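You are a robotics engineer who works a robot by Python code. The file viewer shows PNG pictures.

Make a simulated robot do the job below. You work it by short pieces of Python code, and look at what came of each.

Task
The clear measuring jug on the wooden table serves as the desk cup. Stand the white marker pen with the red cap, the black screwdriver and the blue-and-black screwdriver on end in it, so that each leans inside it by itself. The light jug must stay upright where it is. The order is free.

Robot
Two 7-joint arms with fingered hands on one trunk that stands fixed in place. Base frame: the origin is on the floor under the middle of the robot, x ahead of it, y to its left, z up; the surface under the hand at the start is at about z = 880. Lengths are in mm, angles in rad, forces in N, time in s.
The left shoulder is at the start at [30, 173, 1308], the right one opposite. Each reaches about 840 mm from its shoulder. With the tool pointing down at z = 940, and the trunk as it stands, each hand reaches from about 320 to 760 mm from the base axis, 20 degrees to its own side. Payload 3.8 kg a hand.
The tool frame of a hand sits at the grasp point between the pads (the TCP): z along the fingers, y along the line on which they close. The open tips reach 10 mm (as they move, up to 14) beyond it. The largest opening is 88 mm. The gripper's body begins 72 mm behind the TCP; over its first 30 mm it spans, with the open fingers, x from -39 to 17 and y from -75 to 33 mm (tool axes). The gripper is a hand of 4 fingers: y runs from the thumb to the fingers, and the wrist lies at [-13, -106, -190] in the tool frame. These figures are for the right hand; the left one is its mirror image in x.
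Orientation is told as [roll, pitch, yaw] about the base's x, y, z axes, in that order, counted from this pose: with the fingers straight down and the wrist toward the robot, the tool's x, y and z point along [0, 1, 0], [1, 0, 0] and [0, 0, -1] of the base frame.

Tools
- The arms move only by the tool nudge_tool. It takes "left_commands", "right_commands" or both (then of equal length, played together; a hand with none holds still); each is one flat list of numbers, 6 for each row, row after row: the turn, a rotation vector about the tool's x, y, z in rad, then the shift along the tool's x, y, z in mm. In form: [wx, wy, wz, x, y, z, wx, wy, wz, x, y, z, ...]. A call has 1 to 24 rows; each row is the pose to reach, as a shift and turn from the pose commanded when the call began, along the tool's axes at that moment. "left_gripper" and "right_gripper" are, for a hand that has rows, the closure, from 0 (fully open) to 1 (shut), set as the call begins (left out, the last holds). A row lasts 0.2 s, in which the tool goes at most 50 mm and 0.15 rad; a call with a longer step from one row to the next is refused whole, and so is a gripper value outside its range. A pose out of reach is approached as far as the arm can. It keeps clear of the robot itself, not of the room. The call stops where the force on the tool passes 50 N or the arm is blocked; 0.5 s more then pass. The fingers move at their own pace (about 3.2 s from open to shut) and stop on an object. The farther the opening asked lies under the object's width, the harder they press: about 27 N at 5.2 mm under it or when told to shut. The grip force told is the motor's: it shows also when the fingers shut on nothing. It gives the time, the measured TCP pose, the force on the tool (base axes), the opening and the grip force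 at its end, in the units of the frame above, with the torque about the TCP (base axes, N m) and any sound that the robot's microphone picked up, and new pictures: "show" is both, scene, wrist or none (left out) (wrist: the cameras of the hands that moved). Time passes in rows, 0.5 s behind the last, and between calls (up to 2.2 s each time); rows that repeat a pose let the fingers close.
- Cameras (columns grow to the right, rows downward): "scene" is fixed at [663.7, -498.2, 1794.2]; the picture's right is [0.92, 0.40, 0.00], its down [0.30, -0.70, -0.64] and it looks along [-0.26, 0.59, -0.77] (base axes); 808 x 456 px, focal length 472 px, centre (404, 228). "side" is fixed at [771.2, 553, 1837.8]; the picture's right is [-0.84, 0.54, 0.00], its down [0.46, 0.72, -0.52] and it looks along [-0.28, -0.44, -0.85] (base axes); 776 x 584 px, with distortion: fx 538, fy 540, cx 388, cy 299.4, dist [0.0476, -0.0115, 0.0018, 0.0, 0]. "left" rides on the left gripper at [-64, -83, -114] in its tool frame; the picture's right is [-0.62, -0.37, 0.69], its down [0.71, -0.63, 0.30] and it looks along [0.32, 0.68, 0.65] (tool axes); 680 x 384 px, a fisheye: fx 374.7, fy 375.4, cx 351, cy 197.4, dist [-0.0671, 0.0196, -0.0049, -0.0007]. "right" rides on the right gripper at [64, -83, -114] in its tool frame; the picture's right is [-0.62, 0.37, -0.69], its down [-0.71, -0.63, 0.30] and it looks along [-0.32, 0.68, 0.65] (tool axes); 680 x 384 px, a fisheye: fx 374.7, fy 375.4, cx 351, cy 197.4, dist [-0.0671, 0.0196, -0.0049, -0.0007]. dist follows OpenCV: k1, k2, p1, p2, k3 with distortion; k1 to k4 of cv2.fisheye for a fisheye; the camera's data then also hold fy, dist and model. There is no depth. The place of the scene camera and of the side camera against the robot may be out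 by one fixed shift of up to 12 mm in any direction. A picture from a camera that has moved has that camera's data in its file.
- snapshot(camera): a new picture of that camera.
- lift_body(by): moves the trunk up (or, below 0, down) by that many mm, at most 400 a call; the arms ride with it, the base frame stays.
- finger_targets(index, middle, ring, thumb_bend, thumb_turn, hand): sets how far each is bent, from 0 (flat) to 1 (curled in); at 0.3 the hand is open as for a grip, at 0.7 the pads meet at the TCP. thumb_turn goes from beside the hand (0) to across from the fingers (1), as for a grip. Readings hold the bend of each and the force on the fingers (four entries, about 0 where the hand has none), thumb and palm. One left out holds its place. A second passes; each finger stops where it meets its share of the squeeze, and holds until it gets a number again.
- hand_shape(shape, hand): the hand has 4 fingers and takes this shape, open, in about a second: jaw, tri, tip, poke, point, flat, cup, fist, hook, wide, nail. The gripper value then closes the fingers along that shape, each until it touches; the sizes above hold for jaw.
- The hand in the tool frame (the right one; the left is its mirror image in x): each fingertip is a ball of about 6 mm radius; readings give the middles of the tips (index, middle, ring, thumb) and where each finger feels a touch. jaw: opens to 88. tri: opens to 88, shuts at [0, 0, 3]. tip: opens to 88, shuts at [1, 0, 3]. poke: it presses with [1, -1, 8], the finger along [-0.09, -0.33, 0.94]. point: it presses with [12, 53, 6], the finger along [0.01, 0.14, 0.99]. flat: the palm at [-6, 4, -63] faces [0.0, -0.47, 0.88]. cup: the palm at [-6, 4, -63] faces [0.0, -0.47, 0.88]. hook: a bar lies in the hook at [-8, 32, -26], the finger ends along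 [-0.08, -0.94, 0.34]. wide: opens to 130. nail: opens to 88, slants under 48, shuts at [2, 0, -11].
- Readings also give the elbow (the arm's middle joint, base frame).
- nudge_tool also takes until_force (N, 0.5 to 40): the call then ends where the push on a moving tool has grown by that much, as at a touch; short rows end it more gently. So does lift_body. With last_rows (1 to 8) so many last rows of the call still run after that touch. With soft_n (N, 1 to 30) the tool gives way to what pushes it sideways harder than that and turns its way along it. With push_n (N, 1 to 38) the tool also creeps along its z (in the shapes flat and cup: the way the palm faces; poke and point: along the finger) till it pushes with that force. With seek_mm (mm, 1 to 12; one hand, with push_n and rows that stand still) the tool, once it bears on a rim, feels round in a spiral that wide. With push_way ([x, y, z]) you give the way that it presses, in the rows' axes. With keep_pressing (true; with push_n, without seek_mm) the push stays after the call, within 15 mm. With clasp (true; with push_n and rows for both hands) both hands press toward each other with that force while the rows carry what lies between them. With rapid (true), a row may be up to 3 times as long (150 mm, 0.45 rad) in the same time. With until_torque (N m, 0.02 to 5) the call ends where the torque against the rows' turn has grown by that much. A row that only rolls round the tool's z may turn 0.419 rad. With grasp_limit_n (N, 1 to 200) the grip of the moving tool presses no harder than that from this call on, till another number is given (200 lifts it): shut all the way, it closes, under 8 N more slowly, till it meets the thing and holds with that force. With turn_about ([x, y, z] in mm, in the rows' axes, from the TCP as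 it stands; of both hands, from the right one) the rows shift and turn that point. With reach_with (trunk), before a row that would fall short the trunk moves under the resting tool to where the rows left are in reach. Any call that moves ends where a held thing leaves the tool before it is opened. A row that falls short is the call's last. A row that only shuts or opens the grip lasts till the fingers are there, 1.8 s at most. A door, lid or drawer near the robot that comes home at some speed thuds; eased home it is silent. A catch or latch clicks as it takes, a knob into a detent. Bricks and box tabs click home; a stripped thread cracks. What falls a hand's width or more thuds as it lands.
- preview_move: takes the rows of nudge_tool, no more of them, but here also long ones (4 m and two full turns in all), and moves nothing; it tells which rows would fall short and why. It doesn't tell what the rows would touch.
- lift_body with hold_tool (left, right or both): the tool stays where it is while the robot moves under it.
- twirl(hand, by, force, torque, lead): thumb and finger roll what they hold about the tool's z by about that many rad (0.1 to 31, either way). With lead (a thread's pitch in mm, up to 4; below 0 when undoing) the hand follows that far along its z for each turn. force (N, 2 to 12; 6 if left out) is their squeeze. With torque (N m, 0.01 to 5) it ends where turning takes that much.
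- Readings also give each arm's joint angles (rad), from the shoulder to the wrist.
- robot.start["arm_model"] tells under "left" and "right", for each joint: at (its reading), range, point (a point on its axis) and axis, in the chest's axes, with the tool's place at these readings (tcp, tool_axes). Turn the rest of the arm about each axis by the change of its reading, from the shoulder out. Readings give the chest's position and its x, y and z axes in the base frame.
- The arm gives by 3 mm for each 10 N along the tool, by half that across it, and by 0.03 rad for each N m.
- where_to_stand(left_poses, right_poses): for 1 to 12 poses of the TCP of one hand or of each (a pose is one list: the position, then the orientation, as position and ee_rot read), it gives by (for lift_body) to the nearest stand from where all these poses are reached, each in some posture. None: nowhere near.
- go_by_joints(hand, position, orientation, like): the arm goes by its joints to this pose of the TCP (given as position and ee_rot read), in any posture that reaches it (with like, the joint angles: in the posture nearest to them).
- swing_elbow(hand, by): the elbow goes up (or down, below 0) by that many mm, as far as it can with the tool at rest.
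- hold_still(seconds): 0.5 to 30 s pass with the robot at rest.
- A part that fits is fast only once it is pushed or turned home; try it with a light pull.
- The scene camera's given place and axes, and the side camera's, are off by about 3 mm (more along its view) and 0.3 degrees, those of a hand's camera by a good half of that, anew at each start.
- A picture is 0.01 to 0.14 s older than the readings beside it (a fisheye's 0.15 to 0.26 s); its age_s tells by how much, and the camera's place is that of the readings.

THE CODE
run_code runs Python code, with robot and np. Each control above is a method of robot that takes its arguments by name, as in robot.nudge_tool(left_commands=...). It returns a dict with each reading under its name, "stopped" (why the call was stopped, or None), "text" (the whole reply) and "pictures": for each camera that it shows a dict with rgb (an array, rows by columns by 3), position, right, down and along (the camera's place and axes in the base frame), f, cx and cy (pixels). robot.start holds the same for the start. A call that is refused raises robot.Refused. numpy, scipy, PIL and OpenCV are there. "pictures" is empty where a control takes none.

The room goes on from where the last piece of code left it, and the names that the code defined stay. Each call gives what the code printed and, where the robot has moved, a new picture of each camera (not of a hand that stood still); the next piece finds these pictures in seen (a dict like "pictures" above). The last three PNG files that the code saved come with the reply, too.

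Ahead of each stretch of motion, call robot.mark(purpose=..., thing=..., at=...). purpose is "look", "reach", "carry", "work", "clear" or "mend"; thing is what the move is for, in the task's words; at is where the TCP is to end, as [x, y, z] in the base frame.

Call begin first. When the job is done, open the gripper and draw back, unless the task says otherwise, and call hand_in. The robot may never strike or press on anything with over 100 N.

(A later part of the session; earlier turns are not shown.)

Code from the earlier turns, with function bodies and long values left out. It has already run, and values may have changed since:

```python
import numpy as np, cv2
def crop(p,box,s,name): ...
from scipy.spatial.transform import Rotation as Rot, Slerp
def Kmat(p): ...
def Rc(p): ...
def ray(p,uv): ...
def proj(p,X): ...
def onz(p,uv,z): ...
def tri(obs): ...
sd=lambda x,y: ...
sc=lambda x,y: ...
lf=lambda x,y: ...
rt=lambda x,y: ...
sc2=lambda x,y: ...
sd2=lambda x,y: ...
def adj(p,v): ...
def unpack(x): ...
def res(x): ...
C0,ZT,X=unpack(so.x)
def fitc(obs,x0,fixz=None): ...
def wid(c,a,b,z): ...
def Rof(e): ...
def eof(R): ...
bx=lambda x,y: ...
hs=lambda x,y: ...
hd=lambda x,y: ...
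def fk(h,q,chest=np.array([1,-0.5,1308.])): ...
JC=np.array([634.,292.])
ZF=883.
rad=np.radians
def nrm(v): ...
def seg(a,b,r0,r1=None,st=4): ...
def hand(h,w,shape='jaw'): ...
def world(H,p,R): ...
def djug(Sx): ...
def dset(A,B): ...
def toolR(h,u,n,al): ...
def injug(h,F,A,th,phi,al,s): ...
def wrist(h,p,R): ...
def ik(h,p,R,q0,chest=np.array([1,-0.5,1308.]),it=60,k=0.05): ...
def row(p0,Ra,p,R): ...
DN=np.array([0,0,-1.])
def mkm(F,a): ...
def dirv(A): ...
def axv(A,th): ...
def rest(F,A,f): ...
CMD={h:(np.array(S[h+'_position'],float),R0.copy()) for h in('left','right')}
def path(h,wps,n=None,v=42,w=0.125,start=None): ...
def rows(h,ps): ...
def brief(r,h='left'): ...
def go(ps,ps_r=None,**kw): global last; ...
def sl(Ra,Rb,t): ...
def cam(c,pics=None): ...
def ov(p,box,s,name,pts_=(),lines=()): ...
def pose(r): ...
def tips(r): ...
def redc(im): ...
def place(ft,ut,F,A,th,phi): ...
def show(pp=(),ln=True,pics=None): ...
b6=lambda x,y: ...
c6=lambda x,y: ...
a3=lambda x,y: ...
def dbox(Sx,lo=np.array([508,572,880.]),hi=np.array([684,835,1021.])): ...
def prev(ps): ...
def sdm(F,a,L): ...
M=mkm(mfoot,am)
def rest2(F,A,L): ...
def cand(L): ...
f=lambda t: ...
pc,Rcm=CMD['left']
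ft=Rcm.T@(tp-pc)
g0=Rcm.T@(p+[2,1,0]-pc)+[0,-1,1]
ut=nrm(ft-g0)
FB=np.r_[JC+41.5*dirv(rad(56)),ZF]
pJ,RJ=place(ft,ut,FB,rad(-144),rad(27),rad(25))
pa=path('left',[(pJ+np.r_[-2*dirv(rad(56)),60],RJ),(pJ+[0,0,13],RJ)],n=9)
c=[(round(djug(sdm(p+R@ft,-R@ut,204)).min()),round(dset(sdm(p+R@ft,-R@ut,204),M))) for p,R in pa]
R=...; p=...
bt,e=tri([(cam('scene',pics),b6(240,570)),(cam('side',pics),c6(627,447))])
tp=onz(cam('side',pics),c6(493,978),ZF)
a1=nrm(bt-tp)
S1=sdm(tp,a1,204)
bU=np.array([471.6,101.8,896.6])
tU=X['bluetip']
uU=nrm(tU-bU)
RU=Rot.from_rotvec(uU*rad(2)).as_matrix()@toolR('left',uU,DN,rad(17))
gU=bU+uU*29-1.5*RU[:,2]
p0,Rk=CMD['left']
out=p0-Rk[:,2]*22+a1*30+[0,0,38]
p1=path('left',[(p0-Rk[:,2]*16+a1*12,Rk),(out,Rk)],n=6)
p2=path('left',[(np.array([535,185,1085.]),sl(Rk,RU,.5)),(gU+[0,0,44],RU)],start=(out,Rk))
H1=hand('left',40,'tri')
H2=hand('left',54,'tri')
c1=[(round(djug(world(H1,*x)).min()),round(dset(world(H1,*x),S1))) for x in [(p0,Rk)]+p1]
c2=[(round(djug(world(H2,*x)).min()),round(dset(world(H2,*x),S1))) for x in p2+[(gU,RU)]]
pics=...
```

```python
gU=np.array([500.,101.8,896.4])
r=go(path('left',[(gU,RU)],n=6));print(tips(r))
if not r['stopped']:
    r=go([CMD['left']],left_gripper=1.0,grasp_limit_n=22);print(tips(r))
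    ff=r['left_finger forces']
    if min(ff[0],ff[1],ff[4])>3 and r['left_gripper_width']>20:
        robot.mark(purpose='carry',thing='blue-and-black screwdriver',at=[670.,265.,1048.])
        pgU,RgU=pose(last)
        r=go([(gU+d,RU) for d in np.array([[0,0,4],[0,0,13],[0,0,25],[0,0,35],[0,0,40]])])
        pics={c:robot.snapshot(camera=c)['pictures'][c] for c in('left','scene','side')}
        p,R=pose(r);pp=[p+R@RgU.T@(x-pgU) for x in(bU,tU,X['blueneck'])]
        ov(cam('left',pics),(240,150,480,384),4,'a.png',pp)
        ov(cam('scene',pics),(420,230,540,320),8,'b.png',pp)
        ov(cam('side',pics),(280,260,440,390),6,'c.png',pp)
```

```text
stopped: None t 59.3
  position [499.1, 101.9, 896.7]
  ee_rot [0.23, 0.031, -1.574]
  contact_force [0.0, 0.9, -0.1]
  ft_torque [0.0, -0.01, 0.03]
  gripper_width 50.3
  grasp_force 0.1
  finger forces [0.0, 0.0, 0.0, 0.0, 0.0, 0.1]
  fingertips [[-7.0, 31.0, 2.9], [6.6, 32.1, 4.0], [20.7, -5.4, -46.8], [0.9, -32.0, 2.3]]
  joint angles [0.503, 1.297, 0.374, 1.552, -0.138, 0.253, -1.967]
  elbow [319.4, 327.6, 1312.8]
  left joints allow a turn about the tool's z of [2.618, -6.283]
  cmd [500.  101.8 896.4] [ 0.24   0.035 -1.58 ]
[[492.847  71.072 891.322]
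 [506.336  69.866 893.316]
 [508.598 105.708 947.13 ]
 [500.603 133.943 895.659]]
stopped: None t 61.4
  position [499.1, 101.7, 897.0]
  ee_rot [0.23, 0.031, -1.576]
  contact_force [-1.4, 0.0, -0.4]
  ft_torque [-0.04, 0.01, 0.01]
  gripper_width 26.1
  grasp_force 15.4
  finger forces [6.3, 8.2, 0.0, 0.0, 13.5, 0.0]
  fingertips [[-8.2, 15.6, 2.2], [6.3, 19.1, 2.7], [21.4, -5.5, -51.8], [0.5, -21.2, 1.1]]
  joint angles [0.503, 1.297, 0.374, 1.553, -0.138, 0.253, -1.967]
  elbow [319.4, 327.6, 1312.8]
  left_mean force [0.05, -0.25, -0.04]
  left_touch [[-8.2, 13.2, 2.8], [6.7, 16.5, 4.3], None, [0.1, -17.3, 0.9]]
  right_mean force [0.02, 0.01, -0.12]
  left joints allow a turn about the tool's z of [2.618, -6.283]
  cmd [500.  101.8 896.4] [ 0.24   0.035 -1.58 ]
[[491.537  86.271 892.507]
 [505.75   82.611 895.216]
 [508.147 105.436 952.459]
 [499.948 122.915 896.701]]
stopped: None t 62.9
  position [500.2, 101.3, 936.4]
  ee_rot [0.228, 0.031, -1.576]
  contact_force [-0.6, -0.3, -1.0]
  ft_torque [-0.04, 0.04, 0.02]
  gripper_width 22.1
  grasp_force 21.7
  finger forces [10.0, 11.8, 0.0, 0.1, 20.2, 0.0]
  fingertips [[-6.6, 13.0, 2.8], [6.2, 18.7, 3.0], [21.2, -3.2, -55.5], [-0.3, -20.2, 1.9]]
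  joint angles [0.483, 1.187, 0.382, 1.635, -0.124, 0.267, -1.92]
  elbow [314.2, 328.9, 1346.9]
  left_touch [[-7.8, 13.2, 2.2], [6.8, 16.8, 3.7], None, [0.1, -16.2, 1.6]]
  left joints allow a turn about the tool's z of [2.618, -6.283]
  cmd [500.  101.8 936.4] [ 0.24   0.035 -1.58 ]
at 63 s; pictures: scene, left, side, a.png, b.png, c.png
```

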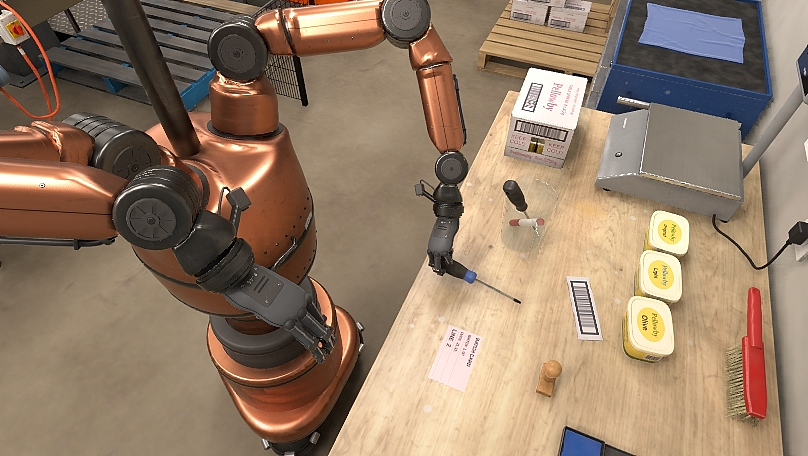

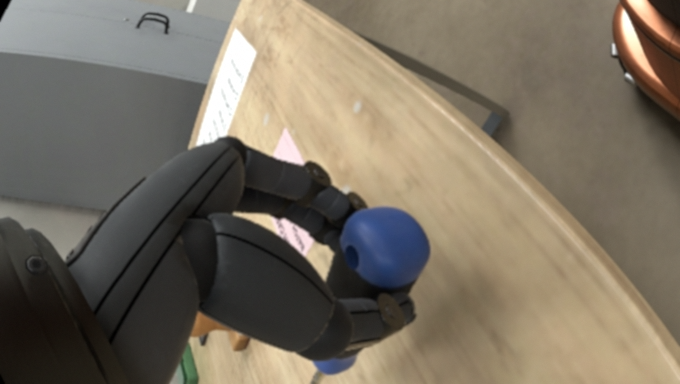

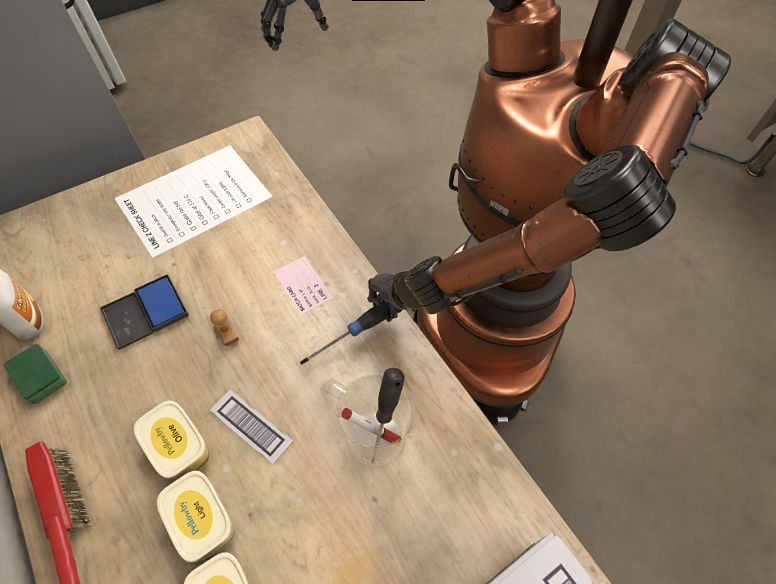

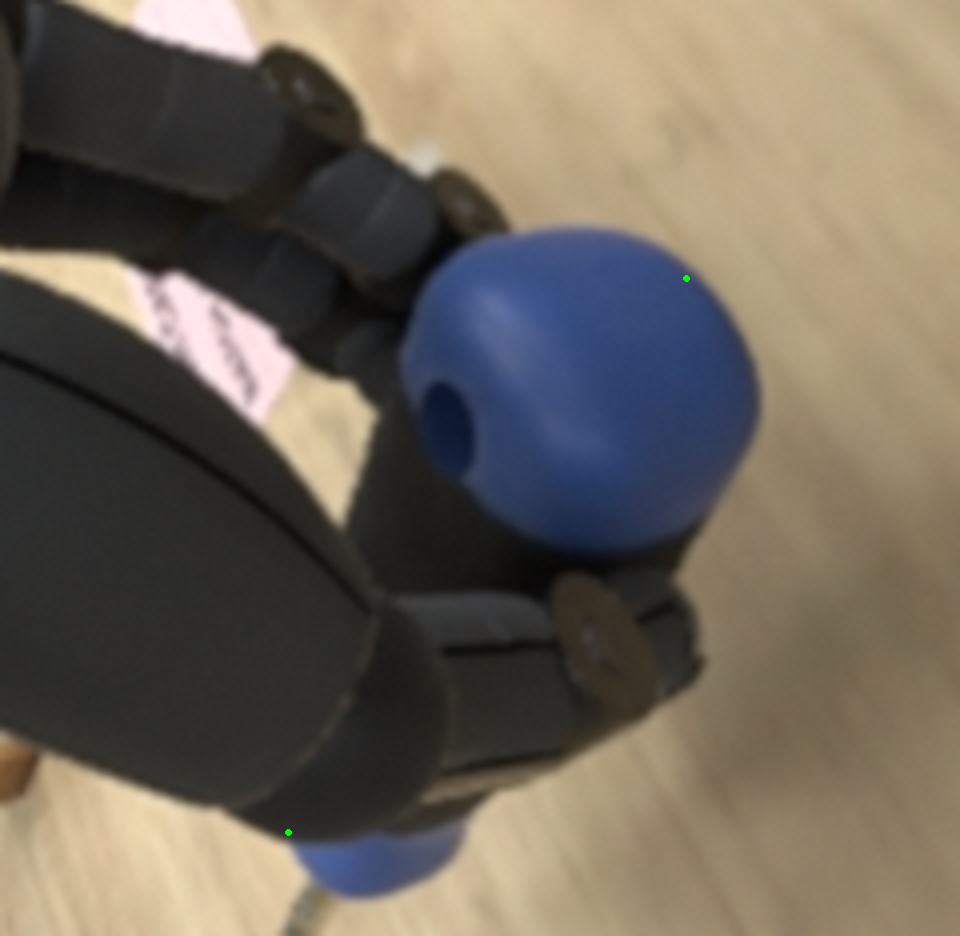

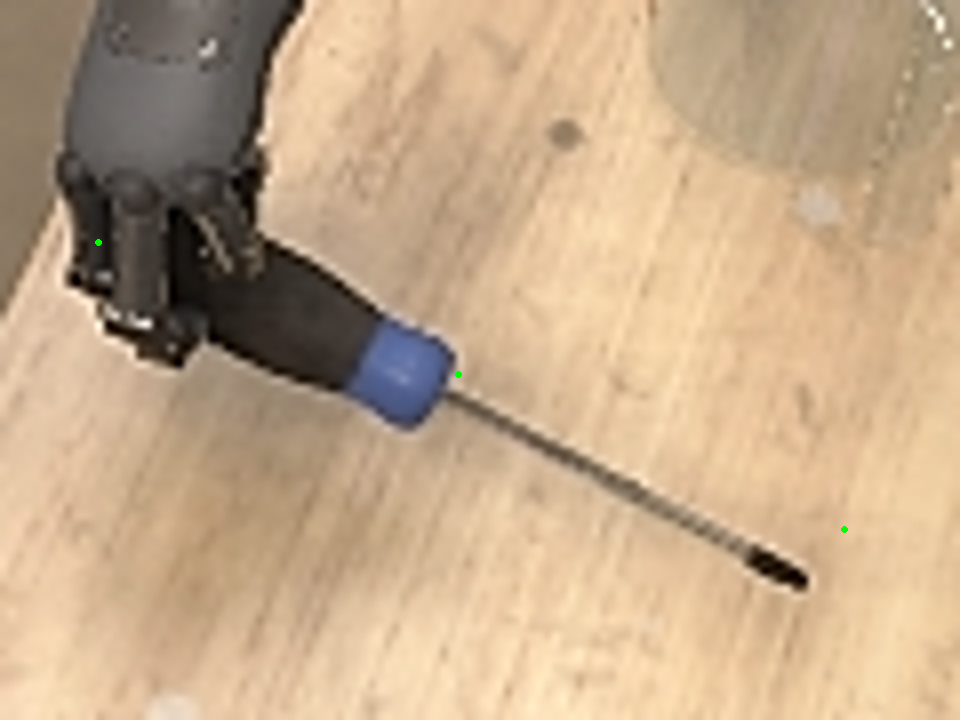

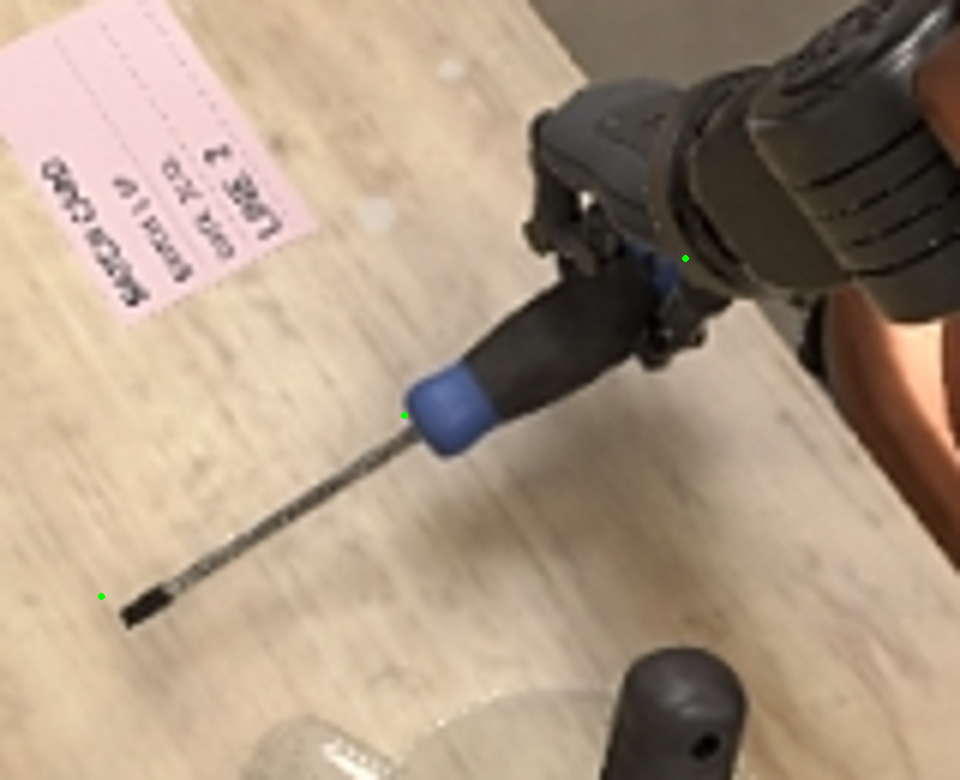

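```python
p,R=pose(last)
tp,e=tri([(cam('scene',pics),(420+809/8,230+583/8)),(cam('side',pics),(280+123/6,260+620/6))])
ft=R.T@(tp-p);ut=nrm(ft-[0,-1,1.]);print(tp,e,ft,ut,np.linalg.norm(ft))
Ho=hand('left',41,'tri')
for B in range(150,240,10):
    F=np.r_[JC+44*dirv(rad(B)),ZF]
    for dA in range(-24,25,4):
        A=rad(B+180+dA);th=rest2(F,A,215);Sx=sdm(F,axv(A,th),215);d1=dset(Sx,M);d2=dset(Sx,S1)
        if min(d1,d2)>2:
            o=[]
            for phi in(-30,-15,0,15):
                pp_,RR_=place(ft,ut,F,A,th-rad(1.5),rad(phi));Hh=world(Ho,pp_,RR_);o.append((round(djug(Hh).min()),round(dset(Hh,S1))))
            print(B,dA,B-180+dA,round(np.degrees(th),1),round(d1,1),round(d2,1),o)
```

```text
[683.313  97.694 896.542] [0.3, 0.3] [169.404   3.887  80.12 ] [0.906 0.026 0.423] 187.43557864417096
160 -24 -44 28.1 6.7 9.3 [(8, 19), (14, 11), (17, 5), (15, 5)]
160 -20 -40 28.8 5.8 9.4 [(6, 22), (12, 14), (16, 9), (14, 9)]
160 -16 -36 29.4 4.4 9.5 [(4, 24), (10, 17), (15, 12), (12, 13)]
160 -12 -32 29.7 2.4 9.2 [(3, 27), (9, 19), (14, 15), (11, 16)]
170 -24 -34 28.1 7.3 11.4 [(8, 20), (14, 13), (17, 10), (15, 11)]
170 -20 -30 28.8 4.3 11.1 [(6, 23), (12, 16), (16, 13), (14, 15)]
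180 -24 -24 28.1 3.8 13.1 [(8, 21), (14, 16), (17, 15), (15, 14)]
at 63 s; pictures: none, as the robot has not moved
```

```python
AU=rad(-34);FU=np.r_[JC+42*dirv(rad(165)),ZF]
pJ,RJ=place(ft,ut,FU,AU,rad(27.5),rad(-10));aU=-RJ@ut
lat=np.r_[dirv(AU+np.pi/2),0];fw=np.r_[dirv(AU),0]
for h in (0,10,20,40,60,80,100,130,160):
    o=[]
    for s in range(0,60,5):
        Sx=sdm(FU+fw*s+[0,0,h],aU,215);o.append(round(min(dset(Sx,M),dset(Sx,S1),djug(Sx).min())))
    print(h,o)
up=pJ+fw*48+[0,0,165]
pa=path('left',[(np.array([555,135,1105.]),sl(RU,RJ,.3)),(np.array([640,195,1205.]),sl(RU,RJ,.68)),(up,RJ)],v=36,w=.12)
Hc=hand('left',23,'tri')
c=[(round(djug(sdm(p+R@ft,-R@ut,215)).min()),round(dset(np.vstack([sdm(p+R@ft,-R@ut,215),world(Hc,p,R)]),S1)),[int(x) for x in p+R@ft]) for p,R in pa];print(len(pa),up,c)
if prev(pa+[(pJ,RJ)]) and min(min(x[:2]) for x in c)>20 and len(pa)<=24:
    robot.mark(purpose='carry',thing='blue-and-black screwdriver',at=[float(x) for x in pJ])
    r=go(pa)
    p,R=pose(r);pics={c:robot.snapshot(camera=c)['pictures'][c] for c in('left','scene','side')};show([p+R@ft,p+R@(ft-ut*109),p+R@(ft-ut*215)],pics=pics)
```

```text
0 [3, -2, -6, -9, -13, -15, -13, -12, -12, -7, -4, -4]
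10 [5, 4, 0, -4, -8, -12, -13, -11, -13, -8, -3, -3]
20 [2, 6, 6, 2, -2, -6, -9, -12, -13, -9, -4, -4]
40 [-4, -2, 2, 5, 6, 3, -1, -5, -8, -7, -4, -4]
60 [-9, -6, -4, -2, 1, 5, 9, 6, 4, 3, 0, -4]
80 [-13, -13, -9, -6, -4, -2, 1, 5, 8, 9, 6, 3]
100 [-9, -11, -13, -12, -10, -7, -4, 1, 5, 9, 14, 13]
130 [-2, -5, -7, -9, -9, -6, -2, 2, 7, 12, 17, 22]
160 [7, 5, 4, 4, 5, 7, 9, 13, 16, 20, 25, 29]
24 [ 705.077  228.944 1214.59 ] [(132, 90, [685, 104, 907]), (119, 97, [689, 118, 925]), (101, 101, [694, 140, 950]), (83, 105, [697, 160, 972]), (65, 108, [699, 180, 991]), (48, 96, [699, 200, 1008]), (33, 87, [698, 218, 1021]), (22, 78, [696, 235, 1030]), (16, 72, [693, 251, 1039]), (20, 67, [690, 266, 1047]), (28, 66, [685, 280, 1054]), (35, 66, [681, 292, 1060]), (41, 66, [676, 302, 1064]), (44, 67, [670, 310, 1066]), (45, 65, [664, 315, 1066]), (44, 61, [658, 317, 1064]), (44, 55, [652, 317, 1060]), (44, 48, [647, 314, 1057]), (47, 42, [642, 310, 1054]), (51, 35, [638, 304, 1052]), (58, 29, [635, 296, 1050]), (55, 26, [633, 287, 1048]), (49, 25, [633, 279, 1048]), (45, 25, [633, 276, 1047])]
every row is in reach
left fingertips at the last pose, as now bent (base frame): [[680.0, 261.0, 1050.0], [675.0, 271.0, 1041.0], [627.0, 289.0, 1080.0], [652.0, 240.0, 1050.0]]
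at 63 s; pictures: scene, side
```

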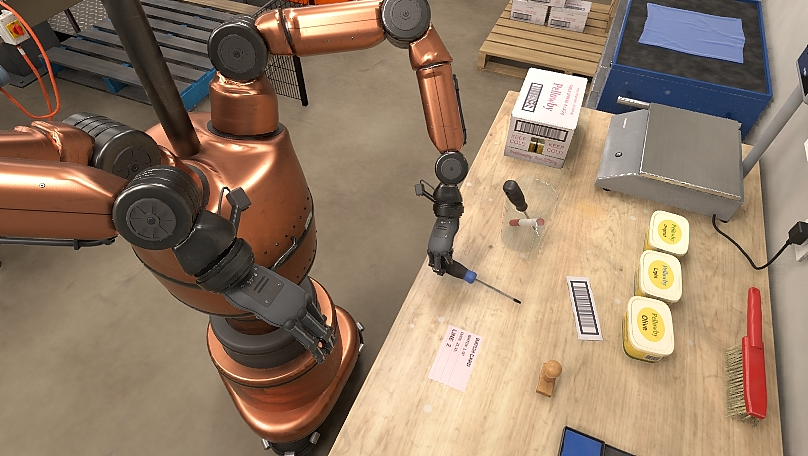

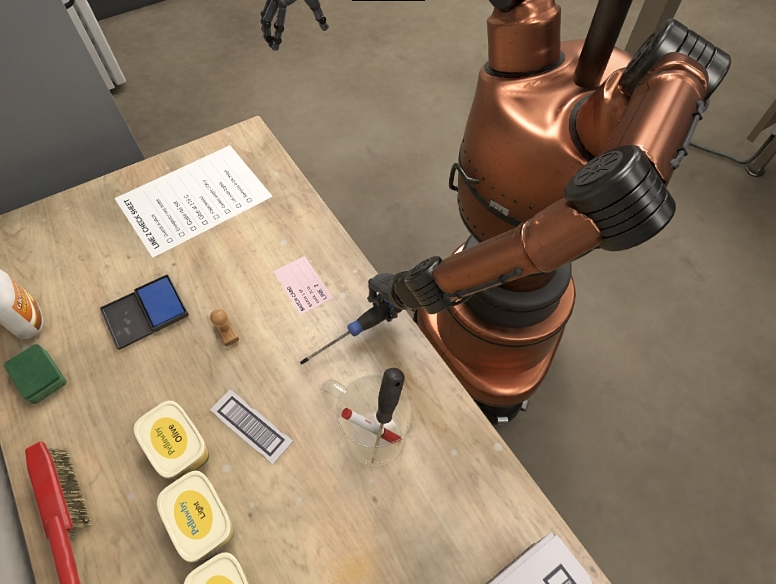

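```python
HJ=np.vstack([seg([662,240,1015],[679,208,1012],11),seg([679,208,1012],[679,208,915],11)])
up=pJ+fw*55+[0,0,165]
pa=path('left',[(np.array([525,110,1100.]),sl(RU,RJ,.12)),(np.array([625,165,1200.]),sl(RU,RJ,.55)),(up,RJ)],v=42,w=.13,n=24)
def cl(p,R):
    Sx=np.vstack([sdm(p+R@ft,-R@ut,215),world(Hc,p,R)]);return round(djug(Sx).min()),round(dset(Sx,HJ)),round(dset(Sx,S1)),round(dset(Sx,M))
c=[cl(*x) for x in pa];print(c,[[int(x) for x in p+R@ft] for p,R in pa])
print(max(np.linalg.norm(a[0]-b[0]) for a,b in zip(pa,pa[1:])),max(Rot.from_matrix(a[1].T@b[1]).magnitude() for a,b in zip(pa,pa[1:])))
if prev(pa+[(pJ,RJ)]) and np.min(c)>24:
    robot.mark(purpose='carry',thing='blue-and-black screwdriver',at=[float(x) for x in pJ])
    r=go(pa)
    p,R=pose(r);pics={c:robot.snapshot(camera=c)['pictures'][c] for c in('left','scene','side')};show([p+R@ft,p+R@(ft-ut*109),p+R@(ft-ut*215)],pics=pics)
```

```text
[(112, 92, 95, 162), (121, 84, 112, 146), (113, 72, 126, 130), (101, 61, 131, 124), (96, 59, 127, 122), (86, 53, 122, 114), (76, 52, 115, 107), (70, 57, 109, 102), (66, 63, 104, 99), (63, 68, 100, 97), (61, 71, 97, 96), (59, 73, 94, 95), (56, 74, 90, 93), (52, 73, 85, 90), (48, 72, 78, 86), (45, 70, 71, 82), (44, 67, 63, 79), (44, 64, 56, 75), (46, 60, 48, 72), (50, 55, 41, 68), (52, 50, 35, 65), (48, 44, 32, 62), (44, 40, 31, 61), (41, 38, 31, 60)] [[684, 101, 914], [687, 109, 945], [692, 122, 988], [696, 135, 1024], [700, 148, 1048], [702, 168, 1060], [704, 188, 1069], [705, 208, 1077], [705, 227, 1082], [704, 244, 1085], [702, 260, 1086], [699, 274, 1085], [694, 285, 1083], [688, 294, 1078], [681, 299, 1073], [674, 303, 1068], [666, 304, 1063], [659, 303, 1059], [653, 301, 1056], [648, 296, 1053], [643, 289, 1050], [640, 281, 1049], [639, 275, 1048], [639, 272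, 1048]]
46.587356736570385 0.12553077364091395
every row is in reach
left fingertips at the last pose, as now bent (base frame): [[680.0, 261.0, 1050.0], [675.0, 271.0, 1041.0], [627.0, 289.0, 1080.0], [652.0, 240.0, 1050.0]]
stopped: None t 68.2
  position [711.5, 223.9, 1212.9]
  ee_rot [-0.655, 0.099, 0.847]
  contact_force [-0.1, -0.4, -1.2]
  ft_torque [-0.02, 0.0, 0.03]
  gripper_width 21.6
  grasp_force 22.2
  finger forces [10.4, 12.9, 0.0, 0.1, 20.6, 0.0]
  fingertips [[-6.6, 13.0, 2.8], [6.9, 18.8, 2.6], [21.2, -3.2, -55.5], [1.7, -20.4, 1.9]]
  joint angles [-0.379, 0.96, -0.838, 1.319, 1.033, 0.286, 0.175]
  elbow [297.4, 156.7, 1492.5]
  left_touch [[-8.3, 12.3, 2.9], [7.0, 16.1, 2.8], None, [0.8, -16.5, 2.1]]
  left joints allow a turn about the tool's z of [0.0, -0.873]
  cmd [ 710.88  225.03 1214.59] [-0.658  0.098  0.845]
at 68 s; pictures: scene, left, side, a.png, b.png, c.png
```

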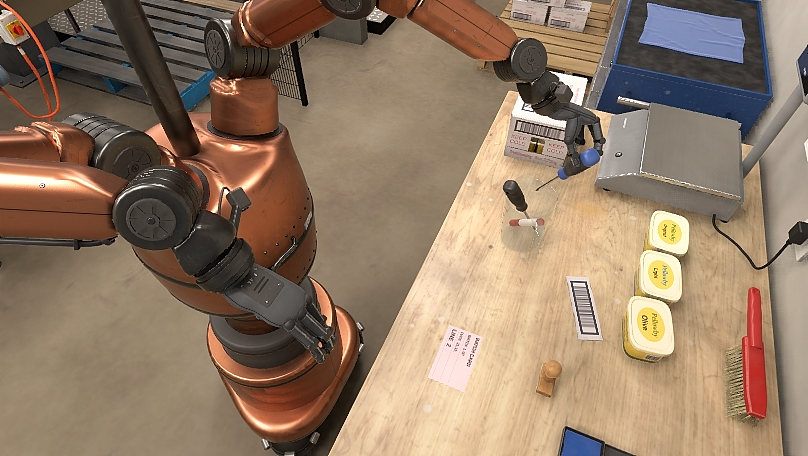

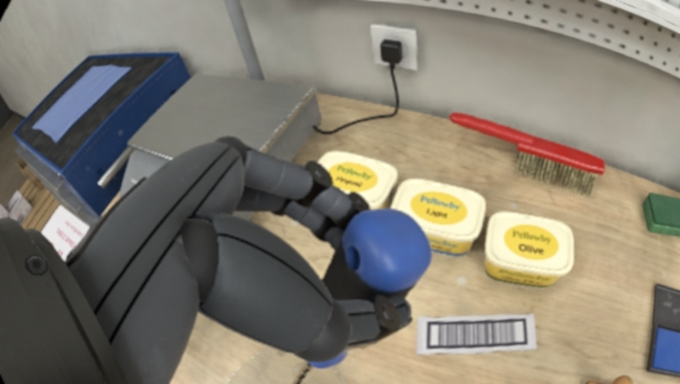

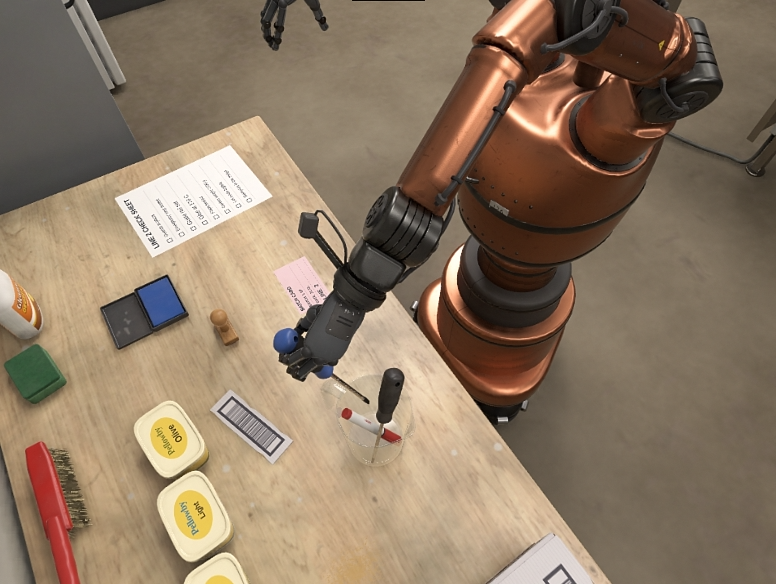

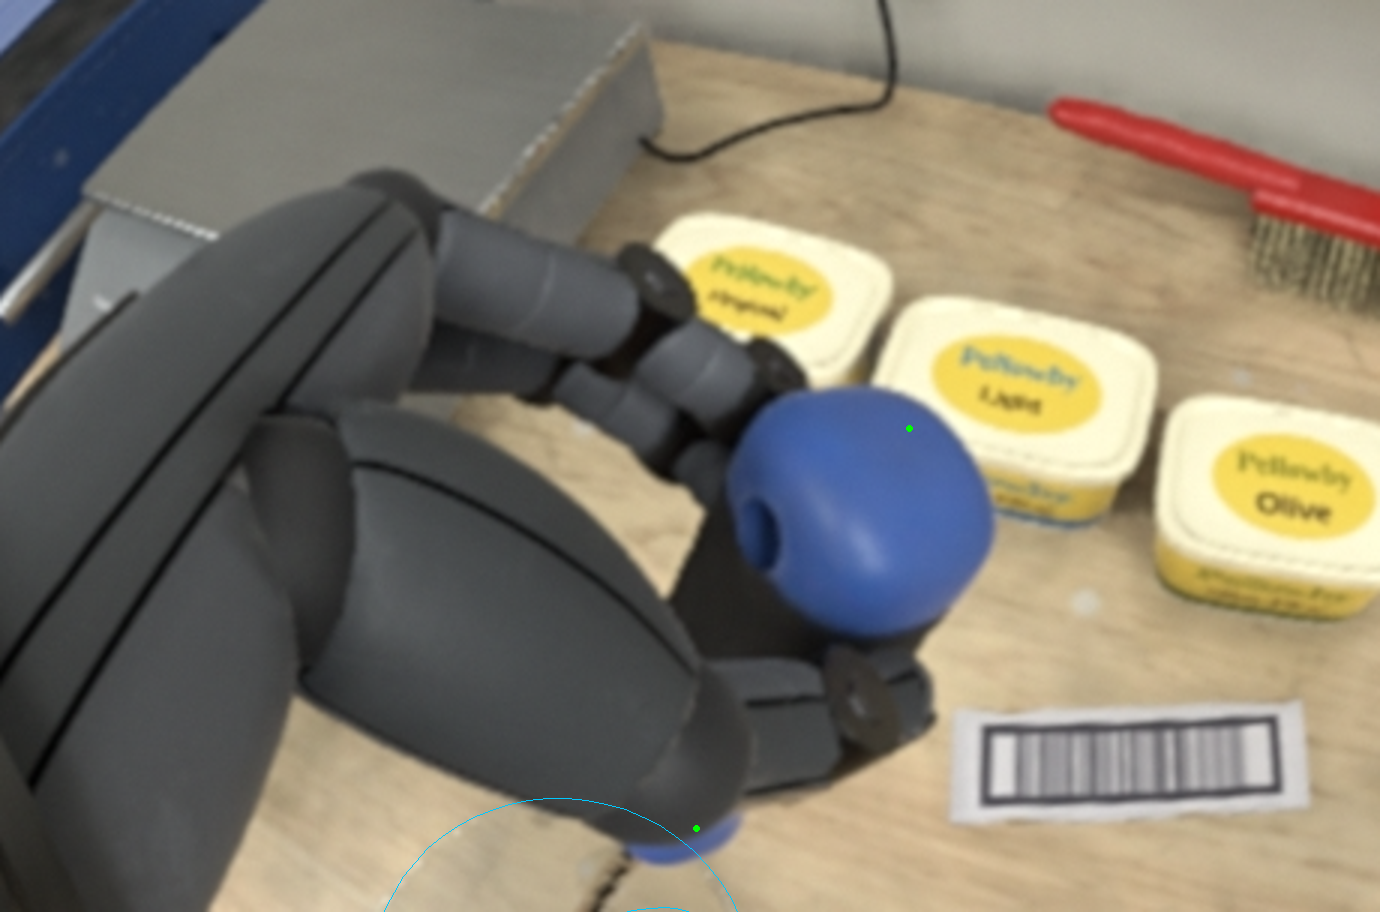

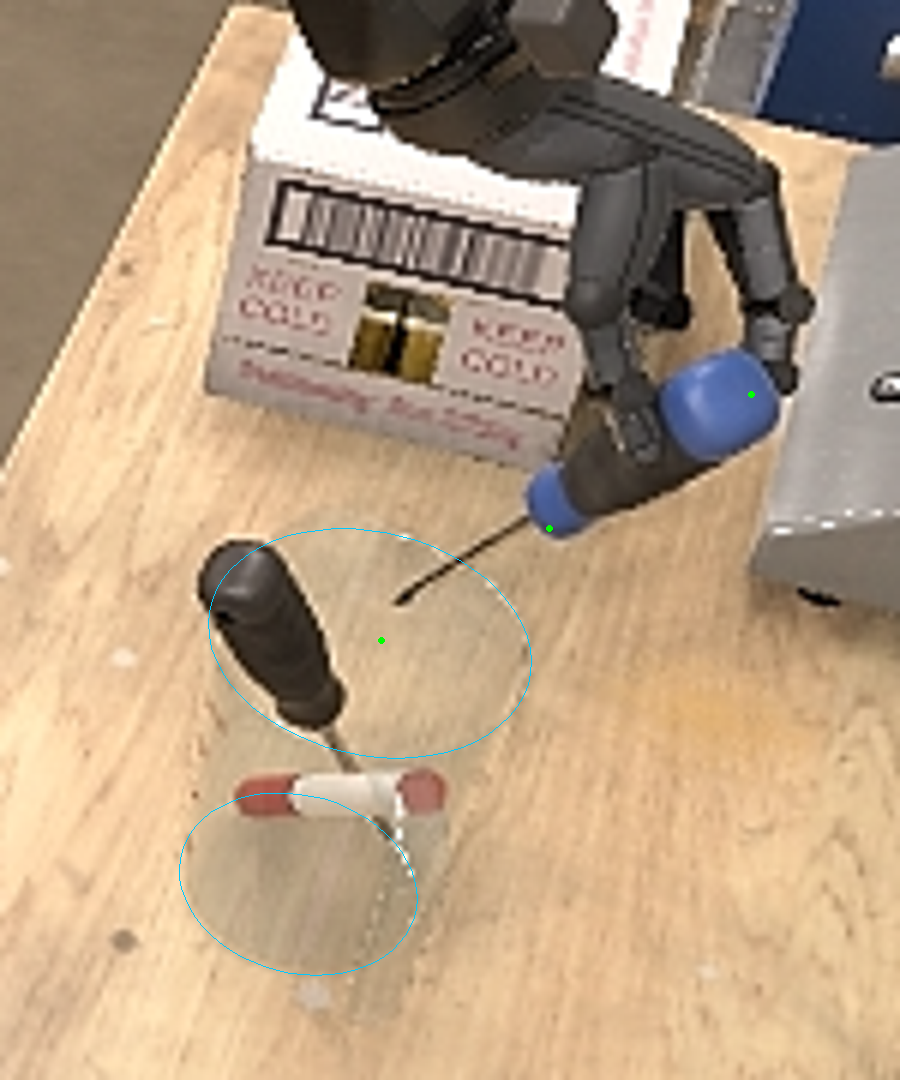

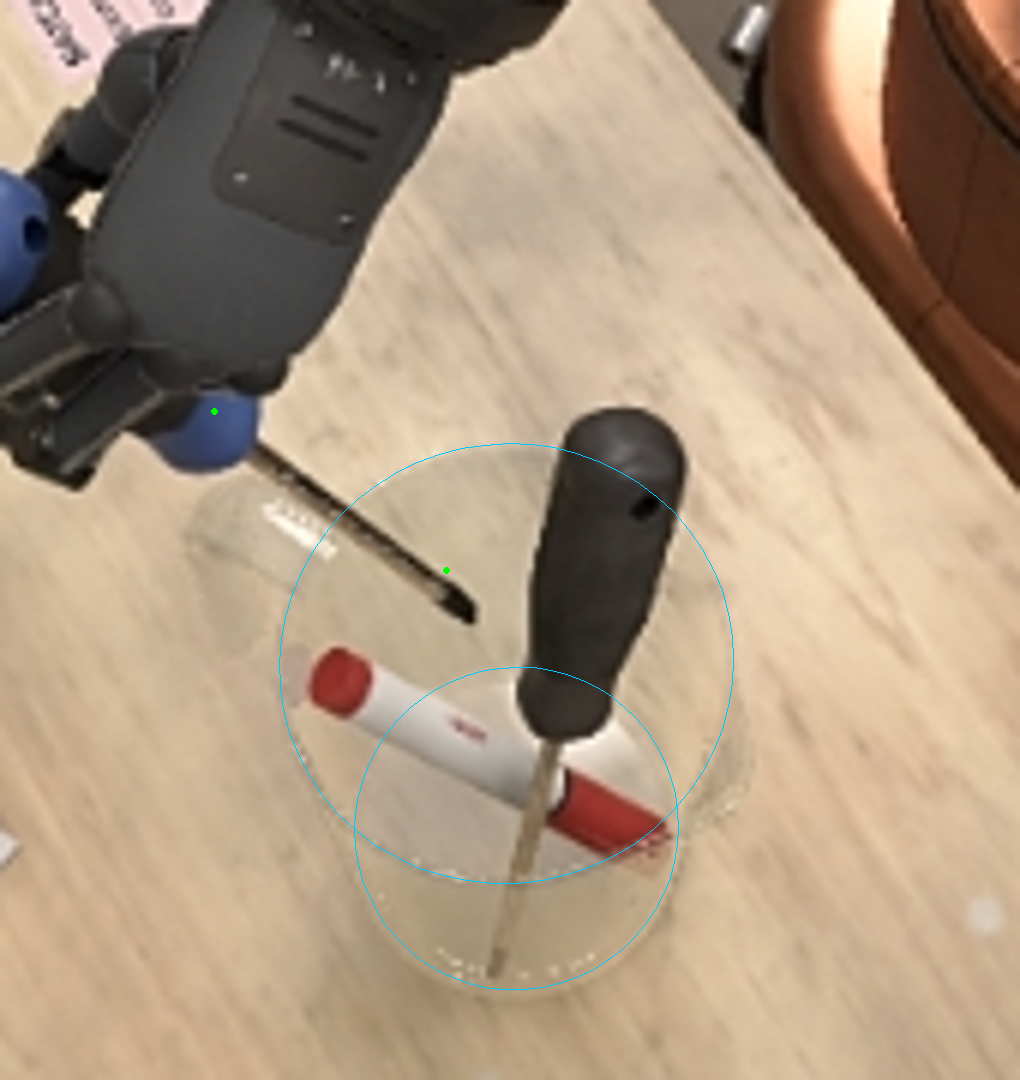

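```python
p,R=pose(last);pc,Rcm=CMD['left']
tp,e=tri([(cam('scene',pics),b6(396,603)),(cam('side',pics),c6(474,618))]);print(tp,e,tp-(p+R@ft))
def linedir(c1,u1,v1,c2,u2,v2):
    n1=np.cross(ray(c1,u1)[1],ray(c1,v1)[1]);n2=np.cross(ray(c2,u2)[1],ray(c2,v2)[1]);d=nrm(np.cross(n1,n2));return d*np.sign(d[2])
ad=linedir(cam('scene',pics),b6(396,603),b6(721,403),cam('side',pics),c6(474,618),c6(255,454));print(ad,nrm(p+R@[0,-1,1]-tp),tp+ad*186.5-(p+R@[0,-1,1]))
ft=Rcm.T@(tp-pc);ut=Rcm.T@nrm(-(ad+nrm(p+[-2,1,0]+R@[0,-1,1]-tp)))
pJ,RJ=place(ft,ut,FU,AU,rad(27.5),rad(-10));print(pJ,ft,ut)
pa=path('left',[(pJ+fw*54+[0,0,115],RJ),(pJ+fw*45+[0,0,85],RJ)],n=7)
pb=path('left',[(pJ+fw*30+[0,0,60],RJ),(pJ+fw*18+[0,0,40],RJ),(pJ+fw*4+[0,0,13],RJ),(pJ,RJ)],n=8,start=pa[-1])
print([cl(*x) for x in pa+pb])
if max(e)<2 and prev(pa+pb):
    r=go(pa)
    p,R=CMD['left'];pics={c:robot.snapshot(camera=c)['pictures'][c] for c in('left','scene','side')};show([p+R@ft,p+R@(ft-ut*109),p+R@(ft-ut*215)],pics=pics)
```

```text
[ 640.077  287.404 1050.689] [0.2, 0.2] [ 1.024 16.307  4.09 ]
[ 0.373 -0.327  0.869] [ 0.379 -0.344  0.859] [-1.632  3.812  0.462]
[ 666.336  254.808 1050.756] [174.447  15.699  71.337] [0.922 0.088 0.376]
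[(50, 45, 29, 60), (42, 37, 24, 49), (31, 26, 20, 35), (21, 16, 20, 23), (17, 12, 15, 15), (16, 11, 11, 12), (15, 10, 10, 11), (16, 11, 10, 10), (16, 11, 10, 10), (12, 12, 9, 9), (9, 5, 8, 7), (10, 5, 7, 7), (7, 3, 7, 7), (4, 0, 9, 7), (3, -1, 10, 6)]
every row is in reach
left fingertips at the last pose, as now bent (base frame): [[680.0, 261.0, 1050.0], [674.0, 271.0, 1041.0], [627.0, 288.0, 1079.0], [654.0, 239.0, 1051.0]]
stopped: None t 70.0
  position [702.6, 230.8, 1134.9]
  ee_rot [-0.693, 0.142, 0.894]
  contact_force [-0.1, 0.2, -0.6]
  ft_torque [0.01, -0.01, -0.02]
  gripper_width 21.6
  grasp_force 22.2
  finger forces [10.9, 12.4, 0.0, 0.0, 20.6, 0.0]
  fingertips [[-6.6, 13.0, 2.8], [7.8, 19.2, 3.1], [21.2, -3.2, -55.5], [1.7, -20.4, 1.9]]
  joint angles [-0.079, 0.939, -0.37, 1.384, 1.094, -0.012, -0.08]
  elbow [309.4, 220.8, 1467.1]
  left_touch [[-8.5, 13.0, 3.3], [7.4, 15.4, 3.2], None, [1.1, -16.3, 2.3]]
  left joints allow a turn about the tool's z of [0.0, 0.0]
  cmd [ 703.642  229.645 1135.756] [-0.703  0.142  0.895]
at 70 s; pictures: scene, left, side, a.png, b.png, c.png
```

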